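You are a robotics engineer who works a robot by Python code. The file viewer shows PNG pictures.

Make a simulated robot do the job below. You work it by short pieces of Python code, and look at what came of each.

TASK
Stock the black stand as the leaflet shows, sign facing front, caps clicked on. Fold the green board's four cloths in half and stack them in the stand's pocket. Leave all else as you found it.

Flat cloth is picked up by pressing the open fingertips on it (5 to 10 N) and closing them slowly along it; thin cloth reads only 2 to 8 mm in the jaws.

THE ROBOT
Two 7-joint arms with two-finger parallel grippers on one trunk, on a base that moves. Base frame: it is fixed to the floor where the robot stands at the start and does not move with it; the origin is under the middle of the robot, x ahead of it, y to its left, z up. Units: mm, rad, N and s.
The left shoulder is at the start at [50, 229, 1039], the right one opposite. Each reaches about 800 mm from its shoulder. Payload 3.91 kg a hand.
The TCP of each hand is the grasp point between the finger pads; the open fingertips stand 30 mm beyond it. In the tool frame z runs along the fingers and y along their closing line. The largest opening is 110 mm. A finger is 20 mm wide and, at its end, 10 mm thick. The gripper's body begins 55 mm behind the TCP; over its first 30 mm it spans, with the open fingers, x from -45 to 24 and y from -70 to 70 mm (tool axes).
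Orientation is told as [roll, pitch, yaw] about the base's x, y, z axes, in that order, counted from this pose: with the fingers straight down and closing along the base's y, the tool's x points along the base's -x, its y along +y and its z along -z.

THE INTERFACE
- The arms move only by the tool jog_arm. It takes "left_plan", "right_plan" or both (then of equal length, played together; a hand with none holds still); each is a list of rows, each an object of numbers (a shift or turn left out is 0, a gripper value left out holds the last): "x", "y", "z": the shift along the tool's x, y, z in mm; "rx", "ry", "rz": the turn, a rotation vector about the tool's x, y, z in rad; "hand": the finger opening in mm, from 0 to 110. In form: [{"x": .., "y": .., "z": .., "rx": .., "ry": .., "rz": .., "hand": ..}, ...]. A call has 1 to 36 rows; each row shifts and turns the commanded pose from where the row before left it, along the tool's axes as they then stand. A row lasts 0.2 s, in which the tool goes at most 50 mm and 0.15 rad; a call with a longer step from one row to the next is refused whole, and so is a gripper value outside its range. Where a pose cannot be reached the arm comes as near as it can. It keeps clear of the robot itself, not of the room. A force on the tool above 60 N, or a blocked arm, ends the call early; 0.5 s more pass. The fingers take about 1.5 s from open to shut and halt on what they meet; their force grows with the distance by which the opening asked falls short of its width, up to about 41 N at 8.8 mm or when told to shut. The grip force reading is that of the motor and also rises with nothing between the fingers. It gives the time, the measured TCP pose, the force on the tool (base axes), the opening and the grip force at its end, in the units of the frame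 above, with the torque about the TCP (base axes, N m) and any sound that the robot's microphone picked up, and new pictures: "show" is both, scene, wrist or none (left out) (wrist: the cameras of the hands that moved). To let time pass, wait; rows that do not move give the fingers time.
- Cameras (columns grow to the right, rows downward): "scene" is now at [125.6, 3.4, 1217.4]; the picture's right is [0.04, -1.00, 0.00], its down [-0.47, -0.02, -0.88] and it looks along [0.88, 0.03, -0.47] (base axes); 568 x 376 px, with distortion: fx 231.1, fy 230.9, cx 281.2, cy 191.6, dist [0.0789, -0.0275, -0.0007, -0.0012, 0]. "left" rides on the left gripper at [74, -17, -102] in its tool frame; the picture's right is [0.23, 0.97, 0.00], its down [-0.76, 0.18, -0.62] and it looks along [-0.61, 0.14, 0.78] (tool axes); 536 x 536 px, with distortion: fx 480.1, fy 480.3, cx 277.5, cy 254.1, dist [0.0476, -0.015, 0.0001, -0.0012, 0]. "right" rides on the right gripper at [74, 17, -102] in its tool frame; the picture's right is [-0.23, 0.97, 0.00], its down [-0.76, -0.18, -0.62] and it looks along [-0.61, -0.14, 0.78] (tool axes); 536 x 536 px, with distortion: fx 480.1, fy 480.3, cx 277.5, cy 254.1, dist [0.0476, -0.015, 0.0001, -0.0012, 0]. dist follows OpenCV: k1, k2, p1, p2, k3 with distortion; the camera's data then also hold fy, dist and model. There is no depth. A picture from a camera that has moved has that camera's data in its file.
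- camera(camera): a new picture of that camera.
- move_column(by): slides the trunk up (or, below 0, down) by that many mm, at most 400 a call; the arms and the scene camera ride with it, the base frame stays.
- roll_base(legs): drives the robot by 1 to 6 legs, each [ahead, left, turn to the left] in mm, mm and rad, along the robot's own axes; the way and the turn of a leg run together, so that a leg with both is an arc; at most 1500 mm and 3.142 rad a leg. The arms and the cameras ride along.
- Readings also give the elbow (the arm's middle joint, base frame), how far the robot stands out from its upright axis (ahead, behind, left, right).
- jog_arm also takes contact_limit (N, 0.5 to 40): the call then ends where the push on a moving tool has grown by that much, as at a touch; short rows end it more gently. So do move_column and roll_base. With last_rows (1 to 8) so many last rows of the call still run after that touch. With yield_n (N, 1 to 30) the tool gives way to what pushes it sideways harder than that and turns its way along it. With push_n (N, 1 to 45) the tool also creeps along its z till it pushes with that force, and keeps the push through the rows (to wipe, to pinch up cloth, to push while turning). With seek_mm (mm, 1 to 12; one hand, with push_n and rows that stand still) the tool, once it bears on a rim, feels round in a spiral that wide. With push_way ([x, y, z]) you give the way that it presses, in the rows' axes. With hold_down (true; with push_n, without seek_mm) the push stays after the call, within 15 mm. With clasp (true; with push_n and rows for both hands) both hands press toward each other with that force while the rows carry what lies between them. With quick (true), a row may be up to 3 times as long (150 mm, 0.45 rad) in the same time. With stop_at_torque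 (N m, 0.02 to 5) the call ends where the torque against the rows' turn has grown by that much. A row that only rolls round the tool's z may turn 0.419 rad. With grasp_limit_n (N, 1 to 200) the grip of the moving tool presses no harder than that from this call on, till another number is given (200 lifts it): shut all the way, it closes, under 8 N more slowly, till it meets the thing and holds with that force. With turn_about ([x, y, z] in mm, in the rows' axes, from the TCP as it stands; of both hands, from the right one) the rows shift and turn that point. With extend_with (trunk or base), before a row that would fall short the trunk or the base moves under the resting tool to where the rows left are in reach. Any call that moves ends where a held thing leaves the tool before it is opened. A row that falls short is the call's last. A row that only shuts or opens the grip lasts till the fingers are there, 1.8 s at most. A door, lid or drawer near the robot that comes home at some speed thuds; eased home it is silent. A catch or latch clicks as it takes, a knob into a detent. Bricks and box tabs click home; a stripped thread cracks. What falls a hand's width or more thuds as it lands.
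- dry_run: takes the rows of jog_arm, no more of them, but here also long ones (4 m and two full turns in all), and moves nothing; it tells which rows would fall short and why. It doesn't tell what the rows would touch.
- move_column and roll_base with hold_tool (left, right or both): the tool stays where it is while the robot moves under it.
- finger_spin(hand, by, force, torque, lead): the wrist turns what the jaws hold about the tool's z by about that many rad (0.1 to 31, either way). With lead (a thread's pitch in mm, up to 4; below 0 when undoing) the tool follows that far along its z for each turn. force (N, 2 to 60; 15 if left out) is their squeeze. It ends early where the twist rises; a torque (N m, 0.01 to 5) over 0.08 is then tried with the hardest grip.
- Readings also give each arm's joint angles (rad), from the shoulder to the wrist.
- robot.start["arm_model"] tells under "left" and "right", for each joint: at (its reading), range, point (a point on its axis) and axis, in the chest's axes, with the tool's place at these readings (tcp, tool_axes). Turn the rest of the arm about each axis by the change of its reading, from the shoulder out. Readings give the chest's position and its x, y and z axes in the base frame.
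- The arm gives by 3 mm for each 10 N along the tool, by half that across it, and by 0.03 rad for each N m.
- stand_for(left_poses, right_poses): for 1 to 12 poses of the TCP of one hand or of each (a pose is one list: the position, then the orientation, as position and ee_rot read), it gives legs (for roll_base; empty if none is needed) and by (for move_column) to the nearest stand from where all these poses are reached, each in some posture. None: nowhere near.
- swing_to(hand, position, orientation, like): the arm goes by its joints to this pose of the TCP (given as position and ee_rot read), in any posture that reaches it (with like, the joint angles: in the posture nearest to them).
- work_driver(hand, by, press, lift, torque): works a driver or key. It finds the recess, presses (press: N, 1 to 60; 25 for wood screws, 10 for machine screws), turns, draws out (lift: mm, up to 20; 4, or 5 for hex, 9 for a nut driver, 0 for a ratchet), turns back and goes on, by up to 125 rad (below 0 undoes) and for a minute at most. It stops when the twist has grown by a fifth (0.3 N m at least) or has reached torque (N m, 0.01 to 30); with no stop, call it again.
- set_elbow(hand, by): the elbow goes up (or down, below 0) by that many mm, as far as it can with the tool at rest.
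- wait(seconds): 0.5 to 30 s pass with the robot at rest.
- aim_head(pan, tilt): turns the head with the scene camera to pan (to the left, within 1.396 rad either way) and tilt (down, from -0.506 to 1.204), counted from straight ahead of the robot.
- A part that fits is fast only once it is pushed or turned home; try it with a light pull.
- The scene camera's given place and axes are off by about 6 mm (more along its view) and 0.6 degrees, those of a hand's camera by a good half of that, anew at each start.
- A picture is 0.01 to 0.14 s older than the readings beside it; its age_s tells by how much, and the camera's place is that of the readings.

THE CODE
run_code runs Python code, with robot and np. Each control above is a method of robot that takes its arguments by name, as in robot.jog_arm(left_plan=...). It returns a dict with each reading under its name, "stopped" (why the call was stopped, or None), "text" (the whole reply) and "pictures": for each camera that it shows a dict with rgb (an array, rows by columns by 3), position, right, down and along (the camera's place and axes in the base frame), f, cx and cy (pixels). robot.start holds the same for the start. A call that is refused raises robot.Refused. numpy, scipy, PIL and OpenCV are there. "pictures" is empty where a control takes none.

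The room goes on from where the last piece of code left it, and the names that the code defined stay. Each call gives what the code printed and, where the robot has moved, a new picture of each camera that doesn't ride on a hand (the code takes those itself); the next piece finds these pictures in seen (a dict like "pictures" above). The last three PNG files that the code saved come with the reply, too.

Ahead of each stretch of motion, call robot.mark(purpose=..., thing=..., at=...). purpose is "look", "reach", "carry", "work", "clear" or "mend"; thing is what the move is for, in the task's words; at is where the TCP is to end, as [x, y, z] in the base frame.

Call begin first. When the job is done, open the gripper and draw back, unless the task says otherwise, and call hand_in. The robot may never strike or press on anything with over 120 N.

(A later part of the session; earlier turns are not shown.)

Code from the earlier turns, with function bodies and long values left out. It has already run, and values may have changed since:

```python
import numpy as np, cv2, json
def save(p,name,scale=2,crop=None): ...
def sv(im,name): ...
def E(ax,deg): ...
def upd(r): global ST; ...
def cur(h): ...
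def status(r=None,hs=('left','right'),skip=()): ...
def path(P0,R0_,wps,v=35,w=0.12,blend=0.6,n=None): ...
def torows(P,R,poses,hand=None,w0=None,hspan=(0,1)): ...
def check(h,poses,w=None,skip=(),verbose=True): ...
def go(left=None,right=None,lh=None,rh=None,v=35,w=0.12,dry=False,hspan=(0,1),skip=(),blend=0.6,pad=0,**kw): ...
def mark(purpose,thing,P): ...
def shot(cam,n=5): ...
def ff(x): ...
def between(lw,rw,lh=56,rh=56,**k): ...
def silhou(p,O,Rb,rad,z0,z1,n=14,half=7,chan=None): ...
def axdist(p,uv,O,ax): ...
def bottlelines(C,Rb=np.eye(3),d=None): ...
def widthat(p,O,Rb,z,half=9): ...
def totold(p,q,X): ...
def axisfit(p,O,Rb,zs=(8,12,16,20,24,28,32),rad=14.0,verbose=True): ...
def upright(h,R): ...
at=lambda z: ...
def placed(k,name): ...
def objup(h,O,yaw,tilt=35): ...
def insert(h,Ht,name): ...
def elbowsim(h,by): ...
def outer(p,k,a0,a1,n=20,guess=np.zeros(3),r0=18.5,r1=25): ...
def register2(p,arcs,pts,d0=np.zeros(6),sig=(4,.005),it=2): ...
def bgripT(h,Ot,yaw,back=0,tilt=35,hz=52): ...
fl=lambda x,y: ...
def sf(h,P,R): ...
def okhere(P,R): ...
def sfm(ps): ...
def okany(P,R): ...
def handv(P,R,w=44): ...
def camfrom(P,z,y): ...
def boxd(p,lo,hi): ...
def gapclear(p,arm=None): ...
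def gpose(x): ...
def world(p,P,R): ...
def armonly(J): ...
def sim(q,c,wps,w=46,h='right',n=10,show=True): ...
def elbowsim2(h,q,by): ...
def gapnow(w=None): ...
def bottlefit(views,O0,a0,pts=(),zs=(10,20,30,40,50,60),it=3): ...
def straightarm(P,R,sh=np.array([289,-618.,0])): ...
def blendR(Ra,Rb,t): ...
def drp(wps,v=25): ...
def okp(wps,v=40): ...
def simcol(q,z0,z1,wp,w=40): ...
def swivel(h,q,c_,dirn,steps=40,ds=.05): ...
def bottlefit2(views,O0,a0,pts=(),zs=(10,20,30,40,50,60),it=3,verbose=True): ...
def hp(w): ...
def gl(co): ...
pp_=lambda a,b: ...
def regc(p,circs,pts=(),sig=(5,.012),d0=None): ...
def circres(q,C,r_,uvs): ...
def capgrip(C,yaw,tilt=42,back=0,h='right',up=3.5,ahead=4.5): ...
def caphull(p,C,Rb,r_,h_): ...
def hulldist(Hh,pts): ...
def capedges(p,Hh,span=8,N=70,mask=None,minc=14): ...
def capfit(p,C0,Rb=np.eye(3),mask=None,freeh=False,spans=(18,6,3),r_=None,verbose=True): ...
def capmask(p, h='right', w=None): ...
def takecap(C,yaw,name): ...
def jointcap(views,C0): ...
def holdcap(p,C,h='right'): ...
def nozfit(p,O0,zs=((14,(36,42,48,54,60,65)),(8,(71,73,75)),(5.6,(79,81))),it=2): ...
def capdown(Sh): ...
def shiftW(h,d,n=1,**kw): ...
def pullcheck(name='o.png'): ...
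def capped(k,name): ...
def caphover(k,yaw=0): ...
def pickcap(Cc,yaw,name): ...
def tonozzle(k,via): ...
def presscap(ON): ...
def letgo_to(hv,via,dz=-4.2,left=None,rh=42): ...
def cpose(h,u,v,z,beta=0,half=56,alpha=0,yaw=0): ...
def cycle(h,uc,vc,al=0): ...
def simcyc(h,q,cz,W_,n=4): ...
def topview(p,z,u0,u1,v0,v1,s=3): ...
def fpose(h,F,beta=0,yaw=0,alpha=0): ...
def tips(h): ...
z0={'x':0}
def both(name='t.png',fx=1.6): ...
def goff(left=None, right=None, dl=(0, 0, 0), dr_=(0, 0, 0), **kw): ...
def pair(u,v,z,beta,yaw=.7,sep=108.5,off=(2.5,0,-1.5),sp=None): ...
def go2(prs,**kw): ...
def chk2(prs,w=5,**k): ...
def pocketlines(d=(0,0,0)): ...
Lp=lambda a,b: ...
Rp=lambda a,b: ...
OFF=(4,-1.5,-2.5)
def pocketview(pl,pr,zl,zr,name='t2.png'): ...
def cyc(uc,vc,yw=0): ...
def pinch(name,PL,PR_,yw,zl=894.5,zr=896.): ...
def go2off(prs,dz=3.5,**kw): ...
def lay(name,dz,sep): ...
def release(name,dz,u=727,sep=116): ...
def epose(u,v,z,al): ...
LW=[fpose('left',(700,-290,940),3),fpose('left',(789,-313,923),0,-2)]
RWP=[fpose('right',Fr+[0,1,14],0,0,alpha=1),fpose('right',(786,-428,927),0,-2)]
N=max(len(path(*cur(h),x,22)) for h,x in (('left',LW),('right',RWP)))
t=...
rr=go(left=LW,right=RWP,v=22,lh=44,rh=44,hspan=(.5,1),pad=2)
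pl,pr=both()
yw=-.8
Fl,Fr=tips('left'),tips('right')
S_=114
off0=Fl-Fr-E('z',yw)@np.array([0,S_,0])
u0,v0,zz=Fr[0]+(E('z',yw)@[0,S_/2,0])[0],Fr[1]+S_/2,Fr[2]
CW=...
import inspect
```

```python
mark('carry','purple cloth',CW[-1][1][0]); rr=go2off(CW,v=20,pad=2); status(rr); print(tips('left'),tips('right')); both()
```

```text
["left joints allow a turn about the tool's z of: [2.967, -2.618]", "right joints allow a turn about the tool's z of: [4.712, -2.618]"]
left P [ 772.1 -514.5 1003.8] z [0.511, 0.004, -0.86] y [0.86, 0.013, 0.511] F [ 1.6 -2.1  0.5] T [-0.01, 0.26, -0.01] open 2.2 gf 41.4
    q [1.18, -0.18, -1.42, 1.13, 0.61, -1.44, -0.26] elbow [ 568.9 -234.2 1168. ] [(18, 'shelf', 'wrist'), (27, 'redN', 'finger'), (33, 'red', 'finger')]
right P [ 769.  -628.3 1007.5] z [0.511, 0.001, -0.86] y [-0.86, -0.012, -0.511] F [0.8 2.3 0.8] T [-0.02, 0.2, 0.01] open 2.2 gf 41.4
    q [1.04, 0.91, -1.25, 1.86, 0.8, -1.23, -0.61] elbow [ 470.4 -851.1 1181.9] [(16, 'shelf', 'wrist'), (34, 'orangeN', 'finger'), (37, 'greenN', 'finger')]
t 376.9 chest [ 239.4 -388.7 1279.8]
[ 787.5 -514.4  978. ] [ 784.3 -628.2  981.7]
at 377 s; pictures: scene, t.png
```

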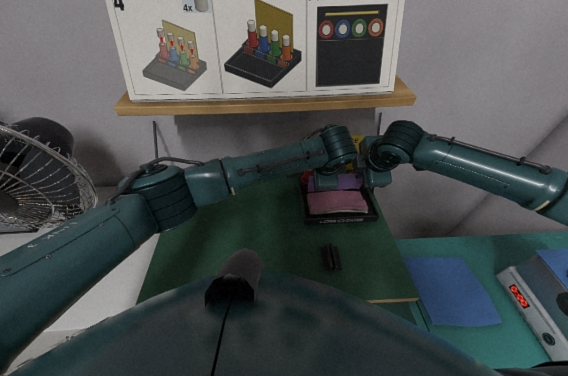

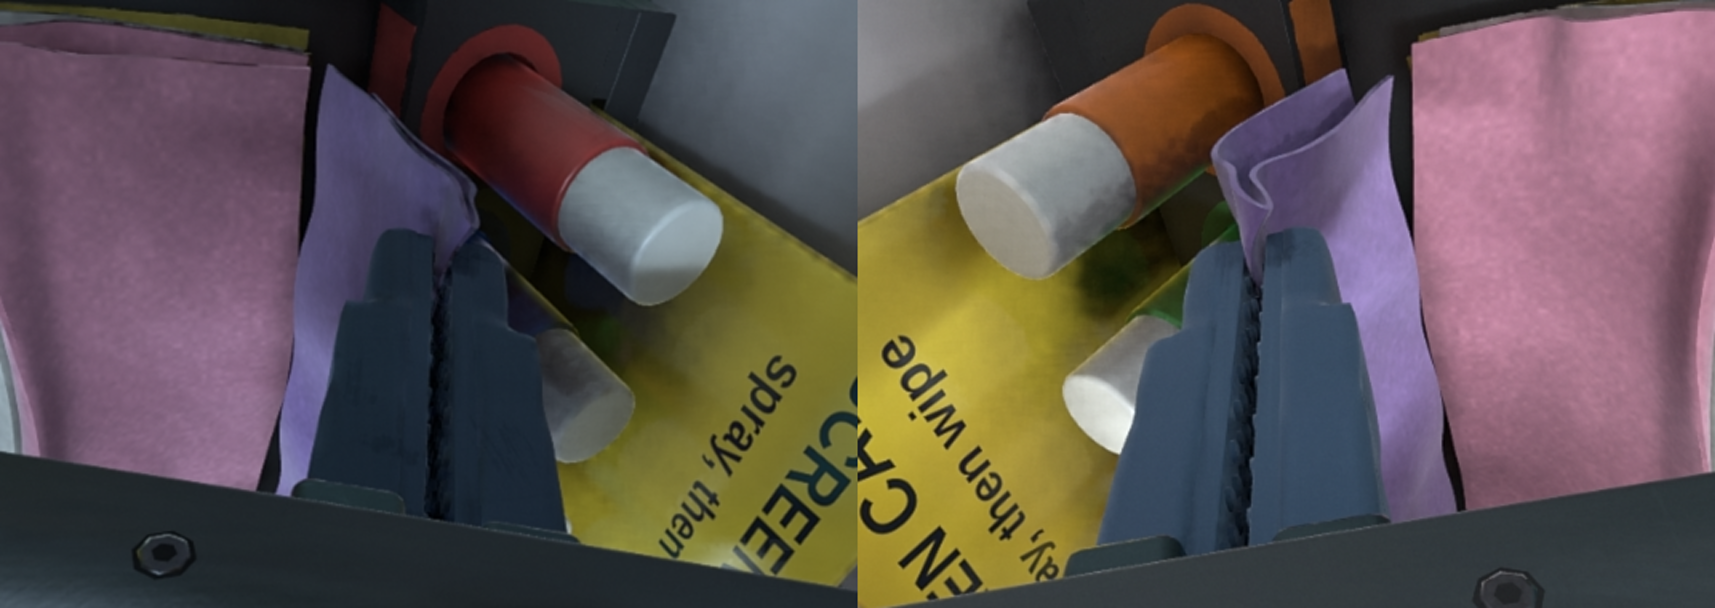

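```python
lay('purple cloth',12,114.5)
```

```text
check left 6 rows; ikerr 0.1 [(19, ('pfront', 'finger')), (23, ('board', 'finger')), (24, ('shelf', 'wrist')), (25, ('pleft', 'finger')), (30, ('redN', 'finger'))] q [1.05, -0.14, -1.56, 1.3, 0.44, -1.46, -0.05] elbow [ 552.3 -221.9 1127.6]
check right 6 rows; ikerr 0.1 [(19, ('pfront', 'finger')), (22, ('shelf', 'wrist')), (25, ('board', 'finger')), (33, ('pright', 'finger')), (36, ('orangeN', 'finger'))] q [0.84, 1.01, -1.31, 2.02, 0.5, -1.11, -0.4] elbow [ 429.3 -869.1 1162.2]
between arms (33, 0, 'wrist', 'wrist')
every row is in reach
["left joints allow a turn about the tool's z of: [3.316, -2.793]", "right joints allow a turn about the tool's z of: [4.538, -3.316]"]
left P [ 713.3 -515.6  944.8] z [0.571, 0.009, -0.821] y [0.821, 0.007, 0.571] F [ 1.8 -0.9  0.7] T [0.02, 0.28, 0.01] open 2.2 gf 40.9
    q [1.05, -0.14, -1.57, 1.3, 0.45, -1.46, -0.05] elbow [ 552.9 -222.1 1129.1] [(20, 'pfront', 'finger'), (23, 'board', 'finger'), (25, 'pleft', 'finger')]
right P [ 710.9 -628.7  946.6] z [0.572, 0.014, -0.82] y [-0.82, -0.008, -0.572] F [0.9 1.2 0.8] T [-0.07, 0.19, -0.03] open 2.2 gf 41.2
    q [0.83, 1.01, -1.3, 2.02, 0.51, -1.1, -0.4] elbow [ 428.2 -869.5 1161.2] [(19, 'pfront', 'finger'), (25, 'board', 'finger'), (34, 'pright', 'finger')]
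t 380.3 chest [ 239.5 -388.8 1279.4]
[ 730.5 -515.4  920.2] [ 728.1 -628.2  922. ]
at 380 s; pictures: scene, t.png, t2.png
```

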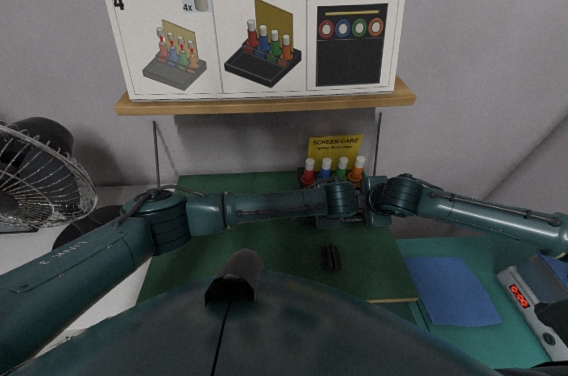

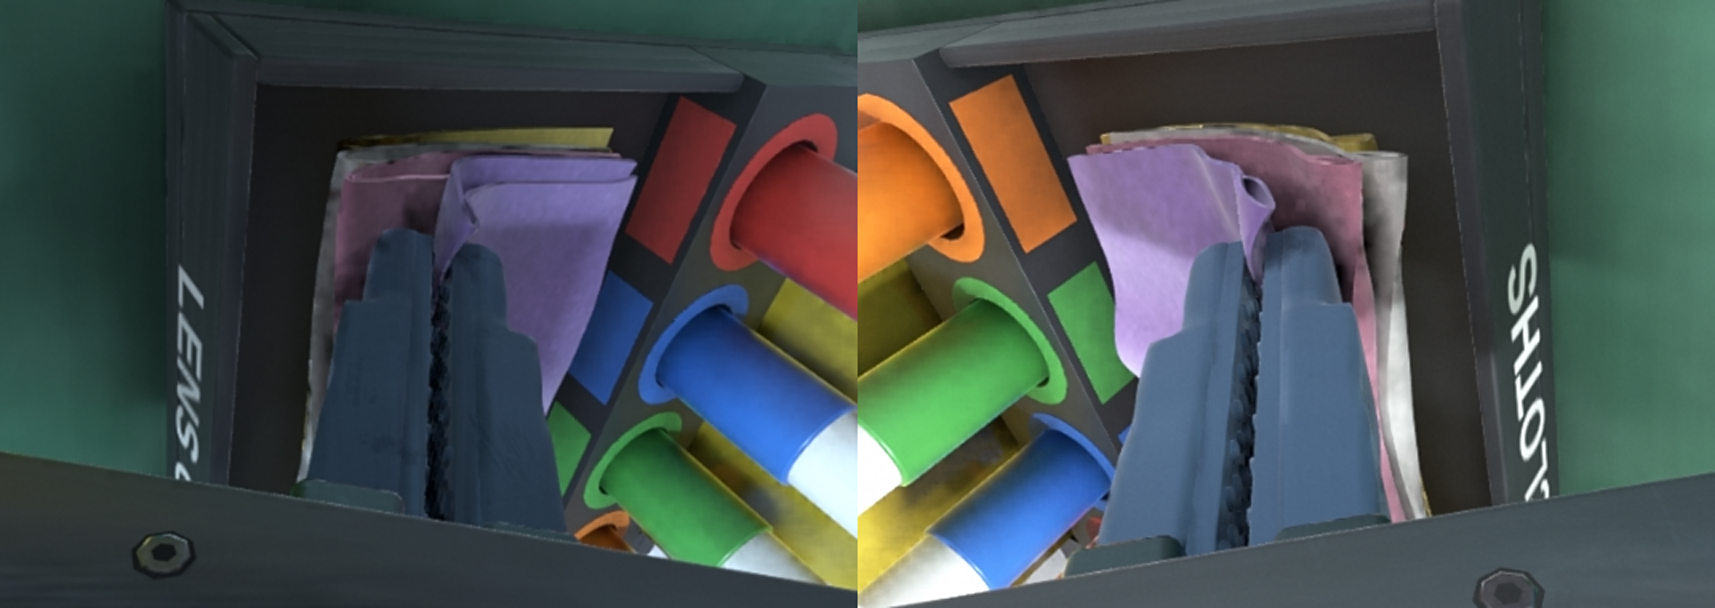

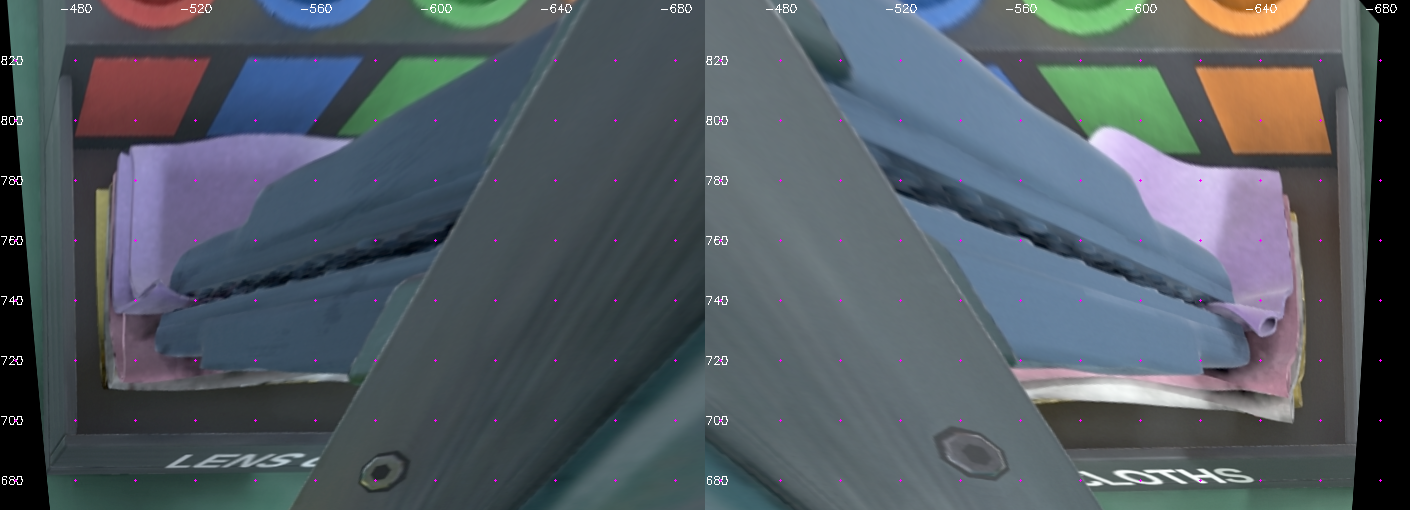

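```python
L2=[pair(720,-571,922,35,sep=115,off=OFF)]
assert chk2(L2)
mark('carry','purple cloth',L2[-1][1][0])
rr=go2(L2,v=4,blend=.4,pad=1);status(rr);print(tips('left'),tips('right'))
pl,pr=both();pocketview(pl,pr,911,914)
```

```text
check left 1 rows; ikerr 0.0 [(14, ('pfront', 'finger')), (22, ('board', 'finger')), (25, ('pleft', 'finger')), (43, ('holder', 'body'))] q [1.05, -0.14, -1.58, 1.33, 0.44, -1.48, -0.03] elbow [ 552.6 -220.5 1126.9]
check right 1 rows; ikerr 0.0 [(12, ('pfront', 'finger')), (24, ('board', 'finger')), (33, ('pright', 'finger')), (74, ('holder', 'body'))] q [0.82, 1.02, -1.3, 2.04, 0.49, -1.12, -0.39] elbow [ 425.  -871.3 1161.3]
between arms (34, 0, 'wrist', 'wrist')
every row is in reach
["left joints allow a turn about the tool's z of: [3.491, -2.618]", "right joints allow a turn about the tool's z of: [4.538, -3.316]"]
left P [ 706.3 -515.4  944.3] z [0.576, 0.01, -0.817] y [0.817, 0.015, 0.576] F [ 1.7 -2.1  0.7] T [0.0, 0.28, -0.01] open 2.2 gf 40.4
    q [1.04, -0.14, -1.58, 1.33, 0.44, -1.48, -0.03] elbow [ 552.3 -220.8 1127.1] [(15, 'pfront', 'finger'), (22, 'board', 'finger'), (24, 'pleft', 'finger')]
right P [ 702.9 -628.7  946.7] z [0.578, 0.008, -0.816] y [-0.816, -0.014, -0.578] F [1.2 2.  1.3] T [-0.01, 0.28, 0.0] open 2.2 gf 41.3
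    q [0.82, 1.02, -1.3, 2.05, 0.48, -1.12, -0.39] elbow [ 424.3 -871.4 1161. ] [(14, 'pfront', 'finger'), (26, 'board', 'finger'), (33, 'pright', 'finger')]
t 381.5 chest [ 239.5 -388.8 1279.4]
[ 723.6 -515.1  919.8] [ 720.3 -628.5  922.2]
at 382 s; pictures: scene, t.png, t2.png
```

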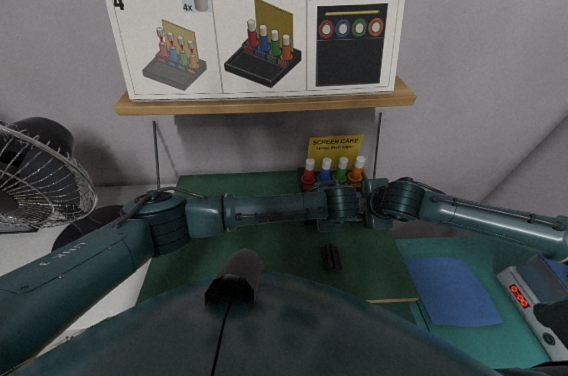

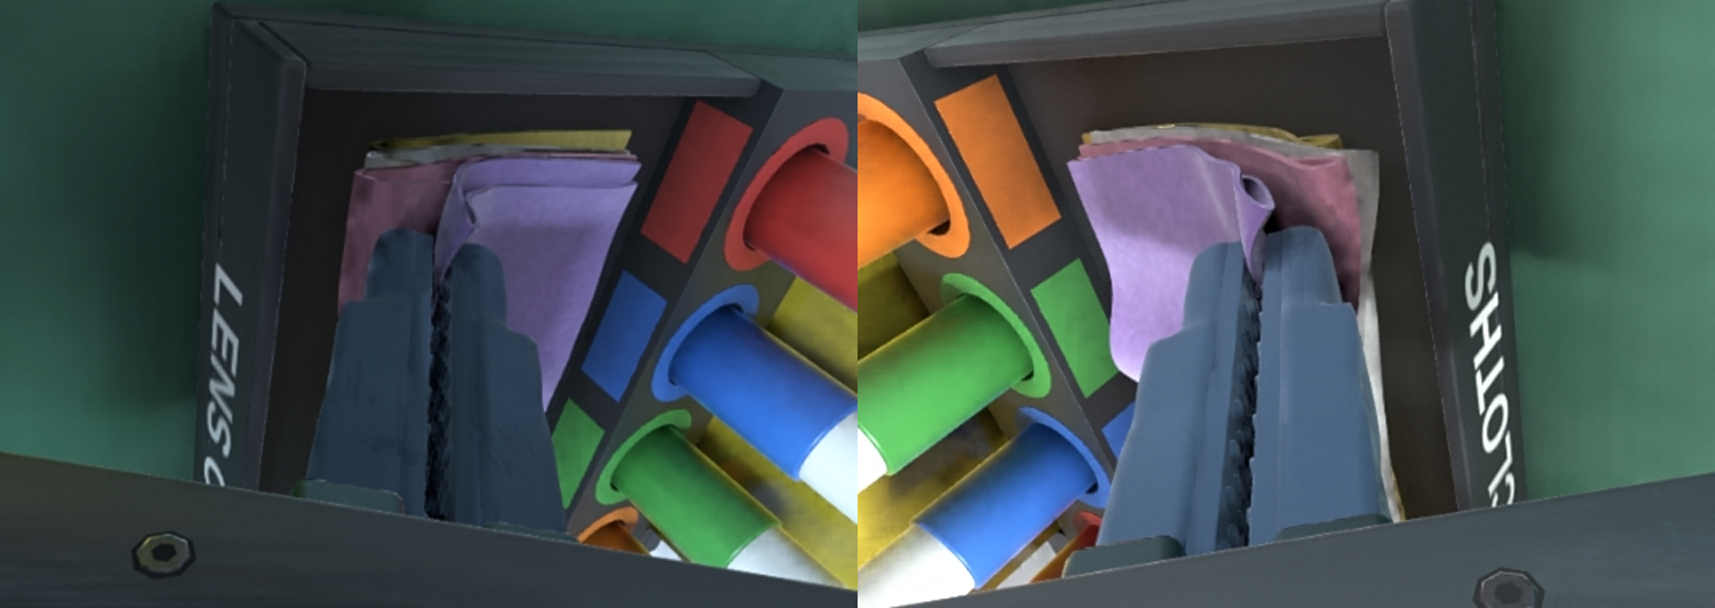

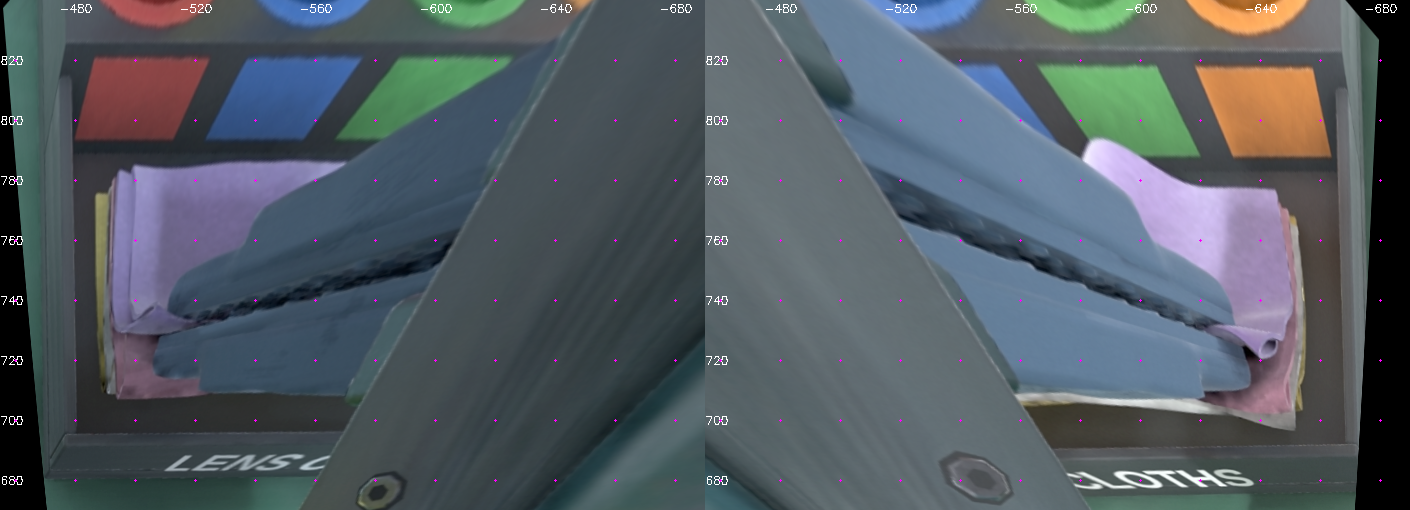

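```python
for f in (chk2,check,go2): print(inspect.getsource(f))
RW_=[pair(715,-571,931,35,sep=115,off=OFF,sp=4),pair(706,-571,947,35,sep=115,off=OFF,sp=8),pair(700,-571,968,28,sep=115,off=OFF)]
for i,h in enumerate(('left','right')):
    check(h,path(*cur(h),[w[i] for w in RW_],12),13)
```

```text
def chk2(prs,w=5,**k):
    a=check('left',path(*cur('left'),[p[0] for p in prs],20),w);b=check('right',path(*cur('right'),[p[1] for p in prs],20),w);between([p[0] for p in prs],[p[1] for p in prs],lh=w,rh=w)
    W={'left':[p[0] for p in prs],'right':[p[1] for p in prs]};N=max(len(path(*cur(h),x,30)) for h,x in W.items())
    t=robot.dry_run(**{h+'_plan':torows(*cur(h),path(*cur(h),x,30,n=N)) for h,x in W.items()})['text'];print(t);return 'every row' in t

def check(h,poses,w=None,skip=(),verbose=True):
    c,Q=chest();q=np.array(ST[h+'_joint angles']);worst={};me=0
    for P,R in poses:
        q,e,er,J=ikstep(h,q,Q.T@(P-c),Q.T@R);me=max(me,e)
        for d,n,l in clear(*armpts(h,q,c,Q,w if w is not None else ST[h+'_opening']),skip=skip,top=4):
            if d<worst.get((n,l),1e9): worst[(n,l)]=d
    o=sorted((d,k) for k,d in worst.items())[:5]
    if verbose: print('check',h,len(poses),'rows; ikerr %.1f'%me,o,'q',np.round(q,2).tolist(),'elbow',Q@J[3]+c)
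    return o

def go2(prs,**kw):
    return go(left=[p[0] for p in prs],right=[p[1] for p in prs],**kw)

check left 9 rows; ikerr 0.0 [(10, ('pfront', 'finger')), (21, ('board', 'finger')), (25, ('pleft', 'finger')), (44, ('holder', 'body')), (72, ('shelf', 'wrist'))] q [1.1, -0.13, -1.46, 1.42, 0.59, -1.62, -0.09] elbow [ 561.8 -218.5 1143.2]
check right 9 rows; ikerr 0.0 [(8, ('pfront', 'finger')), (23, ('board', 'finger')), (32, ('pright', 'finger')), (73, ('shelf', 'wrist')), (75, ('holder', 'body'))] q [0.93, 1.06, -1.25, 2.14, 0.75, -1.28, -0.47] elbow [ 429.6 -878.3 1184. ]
at 382 s; pictures: none, as the robot has not moved
```

```python
mark('clear','purple cloth',RW_[-1][1][0])
rr=upd(robot.jog_arm(left_plan=[{'hand':13},z0],right_plan=[{'hand':13},z0]))
rr=go2(RW_,v=12,blend=.4,pad=1);status(rr)
pl,pr=both();pocketview(pl,pr,913,916)
```

```text
["left joints allow a turn about the tool's z of: [3.316, -2.793]", "right joints allow a turn about the tool's z of: [4.538, -2.793]"]
left P [ 689.  -515.4  991.5] z [0.472, 0.003, -0.881] y [0.881, 0.005, 0.472] F [1.2 0.1 0.6] T [0.01, 0.17, 0.01] open 13.2 gf 0.0
    q [1.1, -0.13, -1.46, 1.43, 0.59, -1.62, -0.1] elbow [ 561.3 -218.4 1142.2] [(43, 'pfront', 'finger'), (52, 'pleft', 'finger'), (66, 'board', 'finger')]
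right P [ 686.9 -629.   994.5] z [0.471, 0.006, -0.882] y [-0.882, -0.017, -0.471] F [0.3 0.4 0.7] T [-0.07, 0.07, -0.02] open 13.2 gf 0.1
    q [0.95, 1.06, -1.27, 2.13, 0.76, -1.27, -0.47] elbow [ 430.5 -878.4 1187.1] [(47, 'pfront', 'finger'), (58, 'pright', 'finger'), (70, 'board', 'finger')]
t 384.8 chest [ 239.3 -389.1 1279.2]
at 385 s; pictures: scene, t.png, t2.png
```

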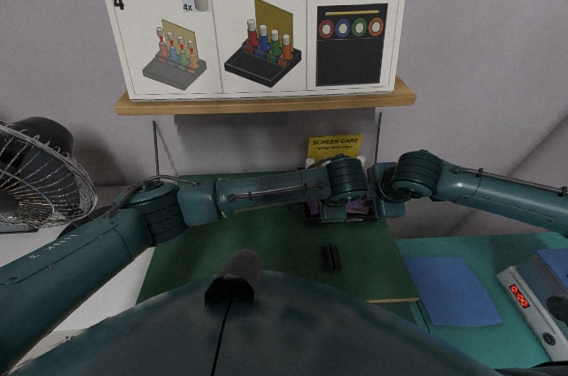

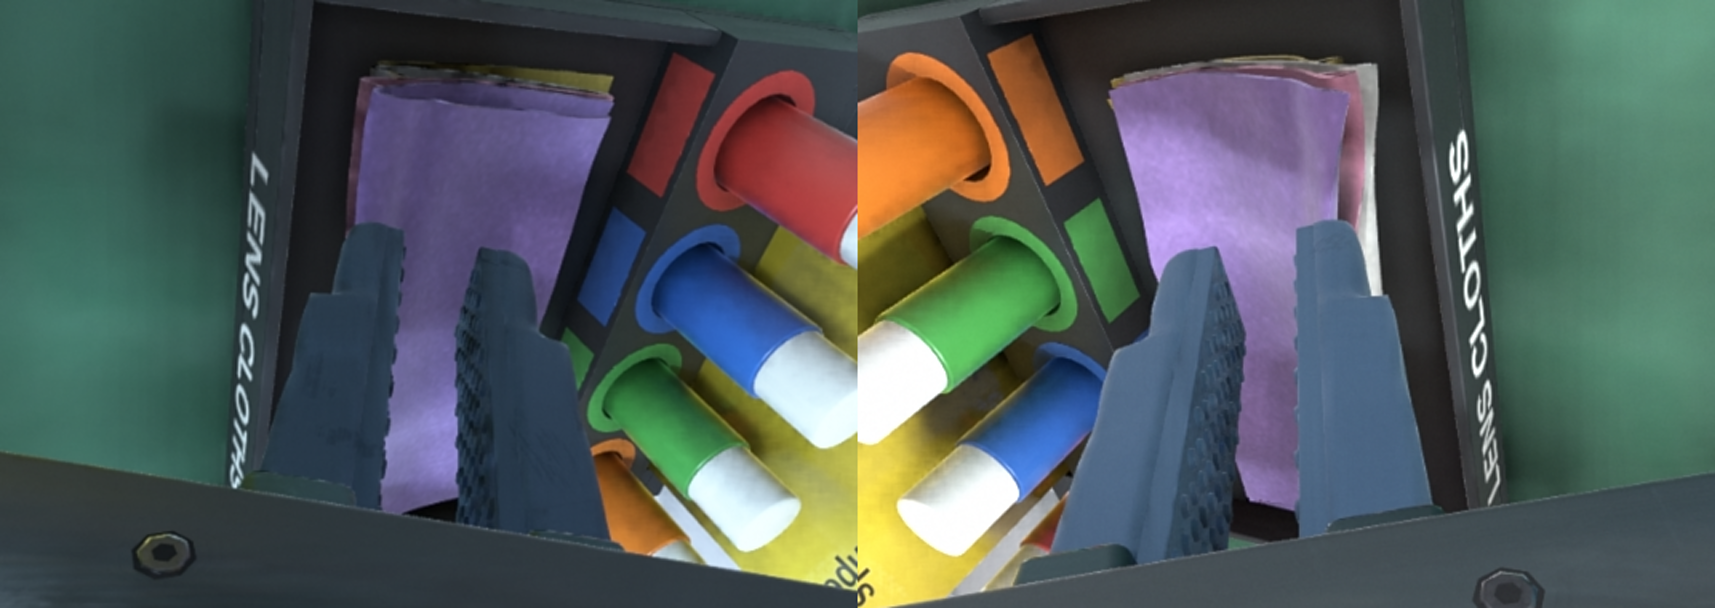

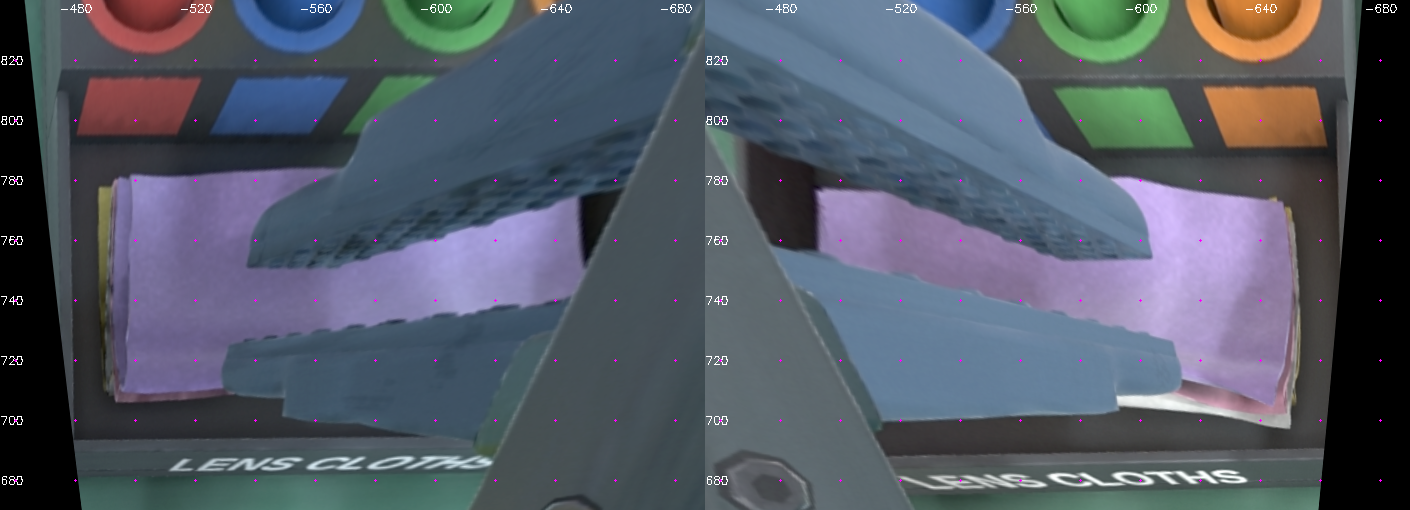

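```python
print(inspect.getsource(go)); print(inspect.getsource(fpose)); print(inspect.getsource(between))
FIN=[(fpose('left',np.array([600,-370,1010.]),28,0),fpose('right',np.array([610,-700,1010.]),28,0))]
print(chk2(FIN,w=60))
```

```text
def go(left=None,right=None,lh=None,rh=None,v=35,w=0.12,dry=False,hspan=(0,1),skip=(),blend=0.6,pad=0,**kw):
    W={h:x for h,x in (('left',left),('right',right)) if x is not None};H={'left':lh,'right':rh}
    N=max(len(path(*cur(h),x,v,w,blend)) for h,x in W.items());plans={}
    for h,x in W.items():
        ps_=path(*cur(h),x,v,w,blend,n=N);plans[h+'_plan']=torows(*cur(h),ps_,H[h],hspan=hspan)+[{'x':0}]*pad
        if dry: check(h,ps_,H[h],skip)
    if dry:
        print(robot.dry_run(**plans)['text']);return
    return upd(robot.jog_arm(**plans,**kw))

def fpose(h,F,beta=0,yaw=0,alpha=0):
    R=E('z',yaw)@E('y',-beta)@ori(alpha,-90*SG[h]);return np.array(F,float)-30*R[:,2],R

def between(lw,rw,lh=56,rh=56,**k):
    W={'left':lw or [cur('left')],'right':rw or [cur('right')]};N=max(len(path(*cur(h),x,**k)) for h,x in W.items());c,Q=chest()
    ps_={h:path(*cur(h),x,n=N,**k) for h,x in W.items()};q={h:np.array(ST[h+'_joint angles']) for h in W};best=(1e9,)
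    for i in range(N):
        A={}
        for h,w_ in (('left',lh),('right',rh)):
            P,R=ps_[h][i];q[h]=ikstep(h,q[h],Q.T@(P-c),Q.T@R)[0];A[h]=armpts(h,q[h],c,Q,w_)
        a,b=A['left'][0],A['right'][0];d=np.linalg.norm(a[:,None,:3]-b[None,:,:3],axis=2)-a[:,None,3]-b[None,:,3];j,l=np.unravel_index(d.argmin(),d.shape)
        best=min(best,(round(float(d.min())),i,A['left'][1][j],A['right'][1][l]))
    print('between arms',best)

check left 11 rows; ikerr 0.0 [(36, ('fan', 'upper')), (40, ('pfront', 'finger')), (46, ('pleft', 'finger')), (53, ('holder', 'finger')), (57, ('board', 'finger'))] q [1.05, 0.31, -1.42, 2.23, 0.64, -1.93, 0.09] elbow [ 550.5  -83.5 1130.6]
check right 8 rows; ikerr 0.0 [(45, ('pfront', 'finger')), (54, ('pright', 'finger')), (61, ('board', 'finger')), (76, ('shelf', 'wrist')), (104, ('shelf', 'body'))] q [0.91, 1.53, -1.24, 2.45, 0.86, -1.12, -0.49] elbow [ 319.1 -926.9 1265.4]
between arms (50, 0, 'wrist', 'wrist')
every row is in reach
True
at 385 s; pictures: scene
```

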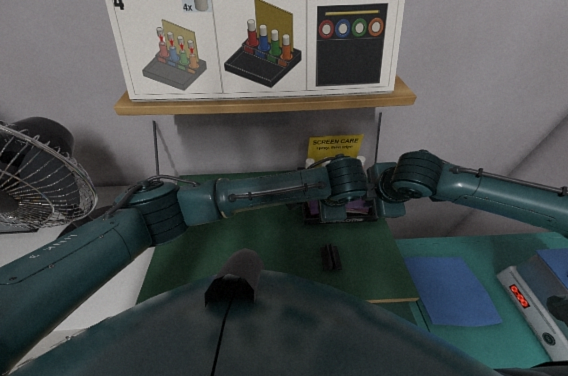

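```python
mark('clear','black stand',FIN[-1][1][0])
rr=go2(FIN,lh=60,rh=60,v=25,pad=2);status(rr)
pl,pr=both()
s=robot.camera(camera='scene')['pictures']['scene']['rgb']
from PIL import Image
Image.fromarray(s).crop((250,110,430,290)).resize((1080,1080),Image.LANCZOS).save('fin.png')
```

```text
["left joints allow a turn about the tool's z of: [4.014, -2.967]", "right joints allow a turn about the tool's z of: [3.491, -2.443]"]
left P [ 584.7 -369.9 1036.5] z [0.468, 0.0, -0.884] y [0.884, 0.007, 0.468] F [ 1.3 -0.4  0.6] T [0.06, 0.18, 0.03] open 60.5 gf 0.1
    q [1.2, 0.32, -1.55, 2.23, 0.75, -1.83, 0.22] elbow [ 567.8  -80.  1171.2] [(23, 'fan', 'upper'), (99, 'shelf', 'upper'), (101, 'board', 'finger')]
right P [ 595.4 -699.5 1036. ] z [0.471, -0.002, -0.882] y [-0.882, -0.0, -0.471] F [1.  0.2 0.5] T [-0.04, 0.14, 0.0] open 60.0 gf 0.0
    q [0.9, 1.53, -1.23, 2.46, 0.85, -1.12, -0.48] elbow [ 319.  -926.5 1265.1] [(100, 'board', 'finger'), (121, 'pfront', 'finger'), (121, 'pright', 'finger')]
t 387.1 chest [ 239.4 -389.2 1279.5]
at 387 s; pictures: scene, t.png, fin.png
```

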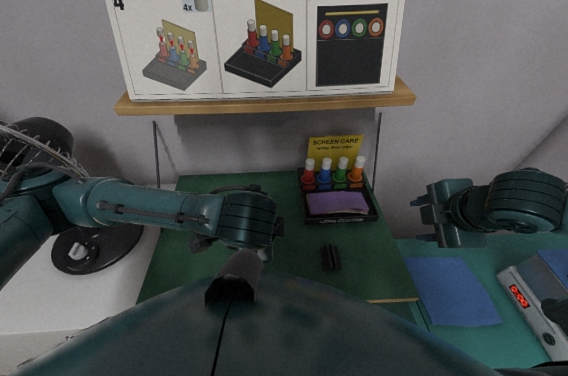

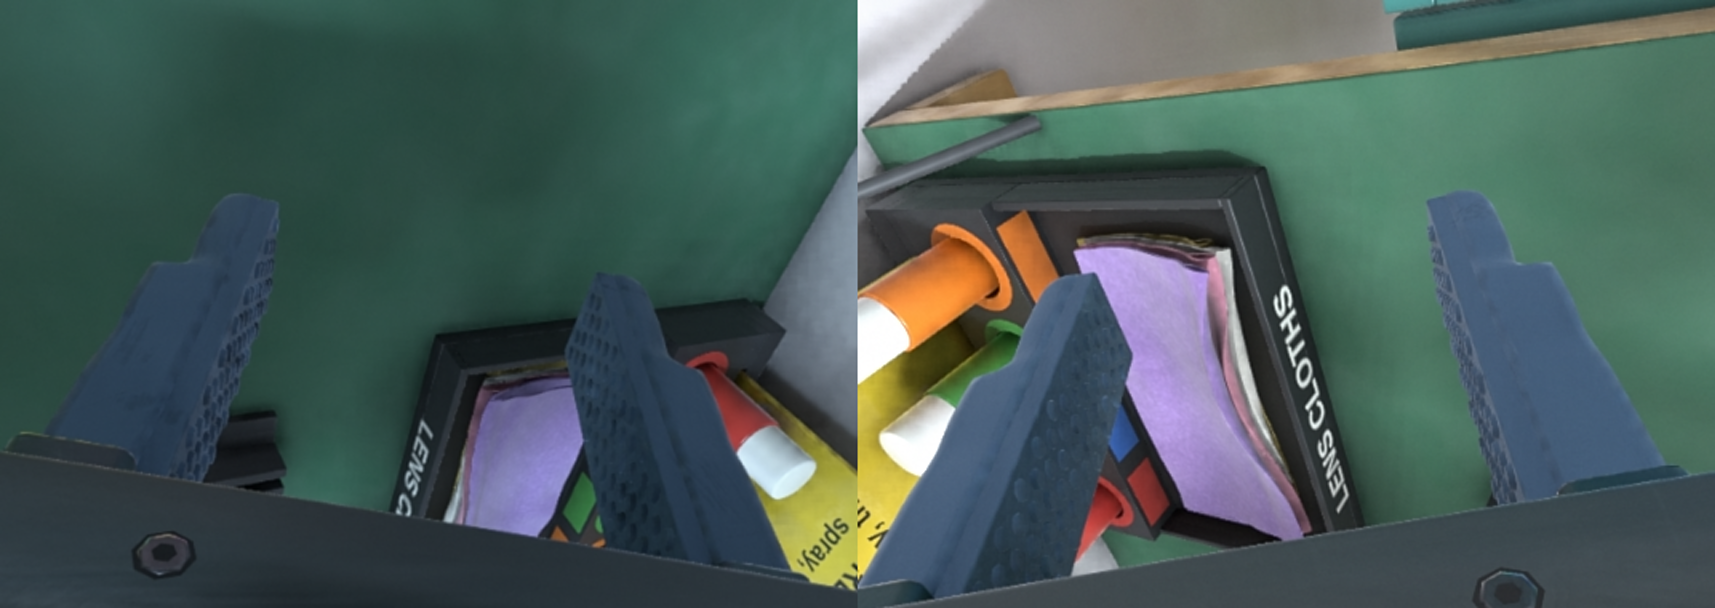

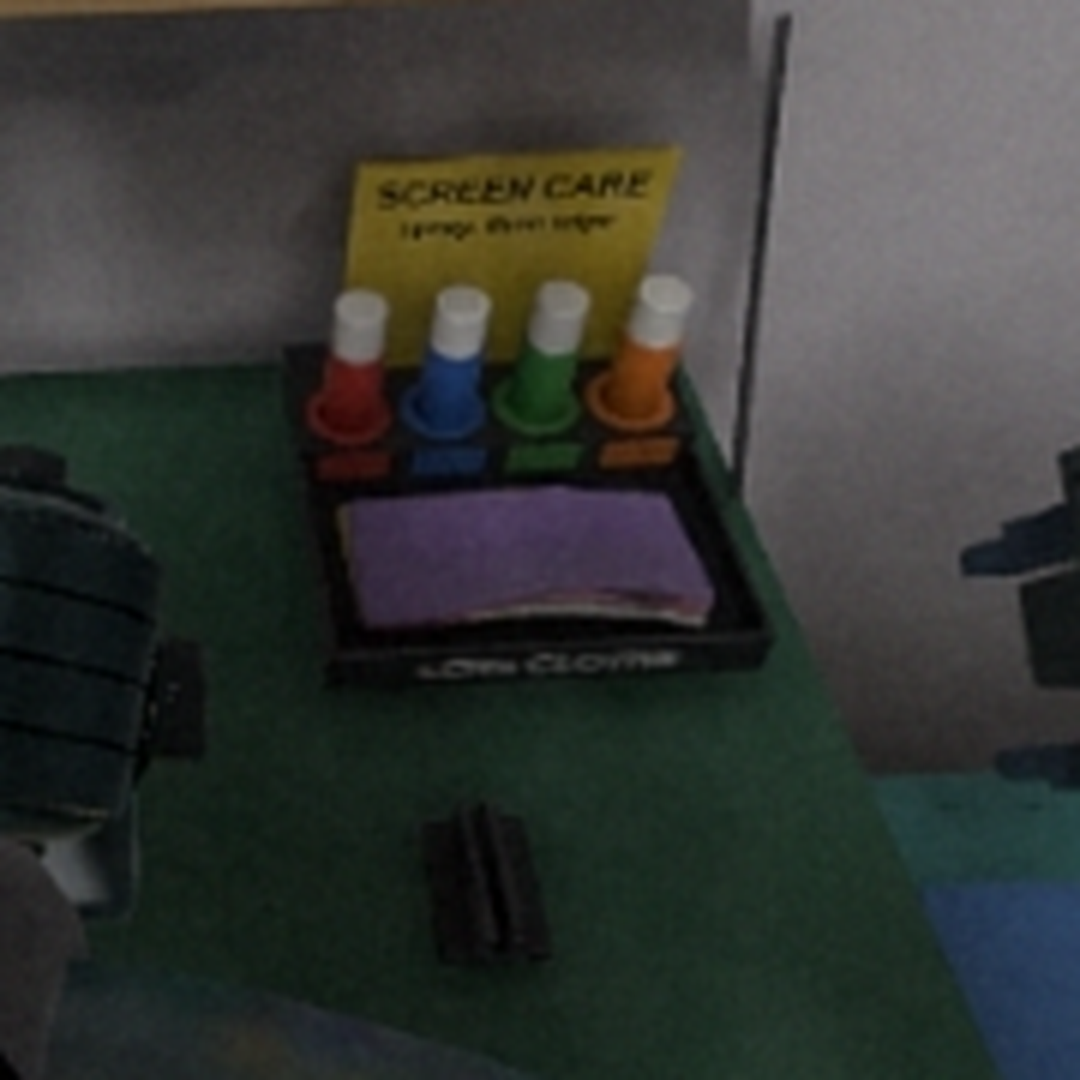

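```python
pr=shot('right',8);pl=shot('left',8);ps=shot('scene',12)
save(pr,'r.png',4,(120,120,320,350))
save(ps,'s.png',12,(295,180,385,228))
save(pl,'l.png',5,(250,200,400,335))
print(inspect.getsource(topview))
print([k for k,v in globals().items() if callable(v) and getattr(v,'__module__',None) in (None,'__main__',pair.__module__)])
```

```text
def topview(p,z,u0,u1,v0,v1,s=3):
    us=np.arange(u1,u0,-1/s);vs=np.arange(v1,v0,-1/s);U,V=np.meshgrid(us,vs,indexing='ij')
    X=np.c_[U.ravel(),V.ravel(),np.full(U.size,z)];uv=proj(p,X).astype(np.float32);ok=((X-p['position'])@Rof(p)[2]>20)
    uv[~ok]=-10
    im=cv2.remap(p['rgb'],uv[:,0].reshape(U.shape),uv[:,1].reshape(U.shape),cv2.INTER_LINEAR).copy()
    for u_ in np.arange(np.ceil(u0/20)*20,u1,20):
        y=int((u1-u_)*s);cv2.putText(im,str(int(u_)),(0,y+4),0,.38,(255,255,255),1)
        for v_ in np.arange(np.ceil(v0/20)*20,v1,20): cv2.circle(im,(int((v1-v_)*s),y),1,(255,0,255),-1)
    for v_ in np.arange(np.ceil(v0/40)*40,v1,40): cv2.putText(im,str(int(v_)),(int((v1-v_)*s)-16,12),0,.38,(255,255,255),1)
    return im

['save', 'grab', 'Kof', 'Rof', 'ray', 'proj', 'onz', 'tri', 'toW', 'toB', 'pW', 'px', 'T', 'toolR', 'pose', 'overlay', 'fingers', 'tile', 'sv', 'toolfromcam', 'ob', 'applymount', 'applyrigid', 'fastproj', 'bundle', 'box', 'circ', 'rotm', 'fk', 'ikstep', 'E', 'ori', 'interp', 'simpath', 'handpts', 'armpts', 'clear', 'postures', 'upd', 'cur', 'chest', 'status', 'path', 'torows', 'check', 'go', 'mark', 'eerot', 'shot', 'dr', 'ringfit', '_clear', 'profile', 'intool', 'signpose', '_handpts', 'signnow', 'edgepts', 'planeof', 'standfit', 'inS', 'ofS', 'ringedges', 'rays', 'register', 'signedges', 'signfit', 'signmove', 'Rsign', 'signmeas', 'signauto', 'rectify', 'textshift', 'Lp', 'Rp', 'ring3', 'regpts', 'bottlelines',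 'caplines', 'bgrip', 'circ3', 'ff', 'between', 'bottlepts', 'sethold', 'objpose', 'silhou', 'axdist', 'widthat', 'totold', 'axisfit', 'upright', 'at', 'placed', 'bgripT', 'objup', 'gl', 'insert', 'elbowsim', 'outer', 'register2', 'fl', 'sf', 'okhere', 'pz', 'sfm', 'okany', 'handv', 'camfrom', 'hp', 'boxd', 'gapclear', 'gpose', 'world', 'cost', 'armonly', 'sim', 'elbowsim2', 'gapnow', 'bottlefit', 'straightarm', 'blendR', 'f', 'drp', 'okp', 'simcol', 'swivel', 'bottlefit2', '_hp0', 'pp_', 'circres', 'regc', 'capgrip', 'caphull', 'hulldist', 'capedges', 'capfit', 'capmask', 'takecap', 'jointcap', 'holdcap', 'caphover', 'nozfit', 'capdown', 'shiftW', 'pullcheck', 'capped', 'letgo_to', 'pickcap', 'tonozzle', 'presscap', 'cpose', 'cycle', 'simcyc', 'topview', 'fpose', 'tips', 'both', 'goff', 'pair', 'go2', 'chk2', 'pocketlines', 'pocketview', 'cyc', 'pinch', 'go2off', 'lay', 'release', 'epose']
at 387 s; pictures: r.png, s.png, l.png
```

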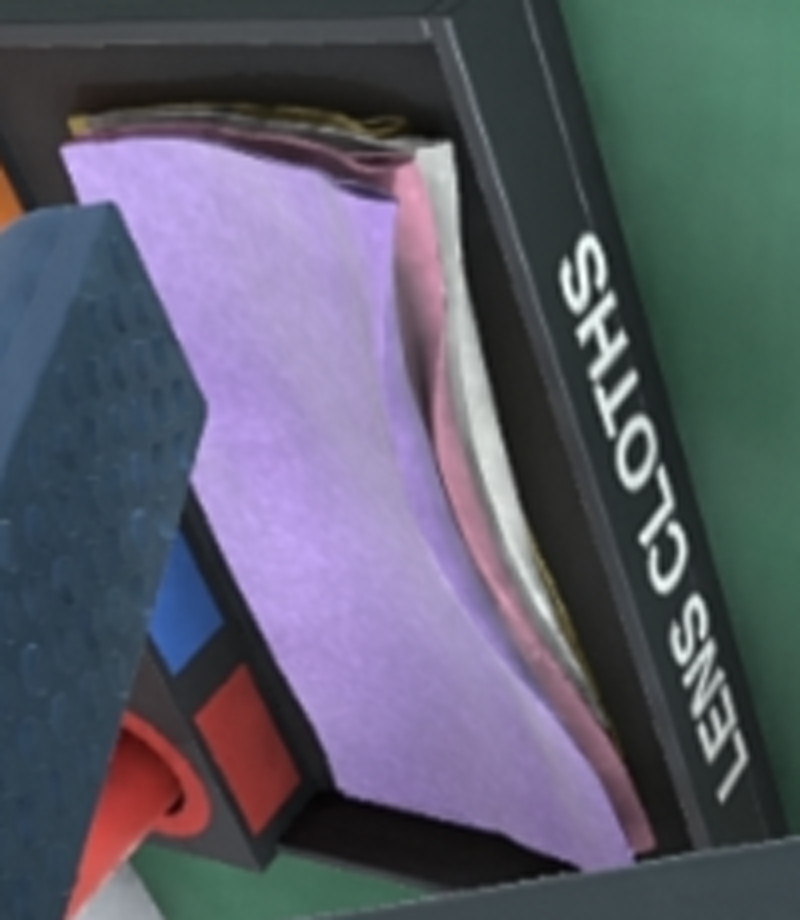

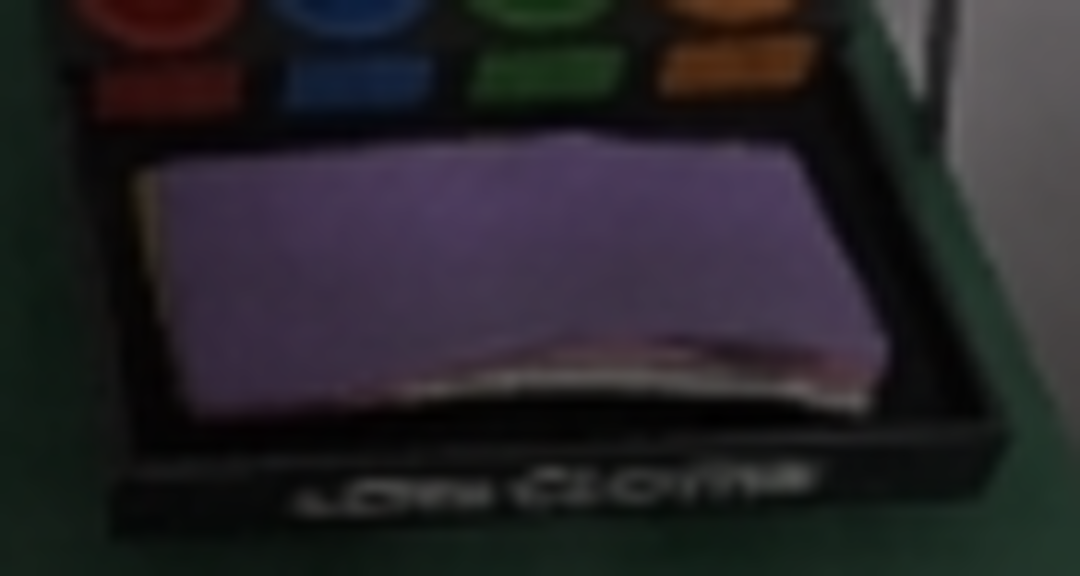

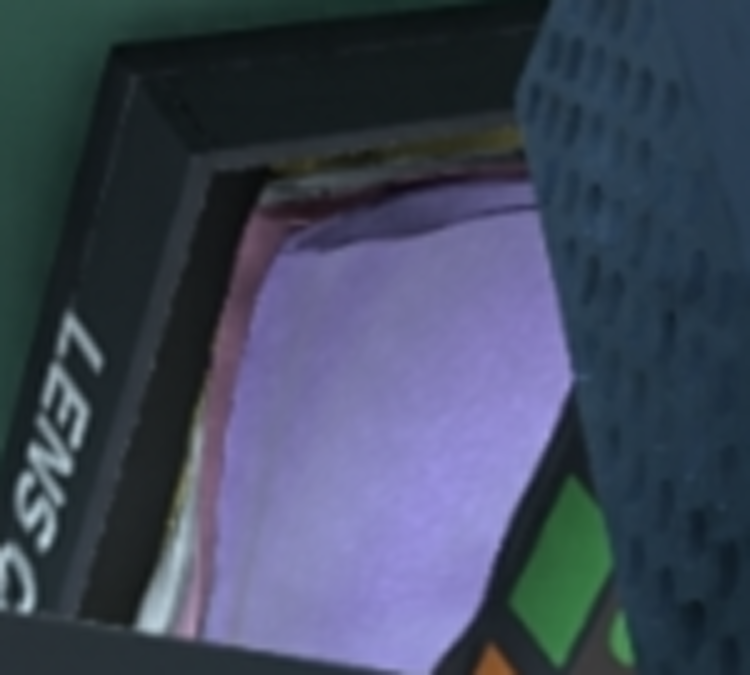

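```python
old=np.array(Image.open('t2.png').convert('RGB')); print(old.shape)
print(pr['position'],pl['position'],ps['position'])
a=topview(pr,916,670,840,-690,-455,3);b=topview(ps,916,670,840,-690,-455,3);c_=topview(pl,913,670,840,-690,-455,3)
Image.fromarray(np.vstack([np.hstack([old[:,705:],a]),np.hstack([c_,np.clip(b*2.0,0,255).astype(np.uint8)])])).save('cmp.png')
```

```text
(510, 1410, 3)
[ 530.5 -768.4 1110.1] [ 524.8 -294.2 1120.5] [ 338.1 -401.3 1429.5]
at 387 s; pictures: cmp.png
```

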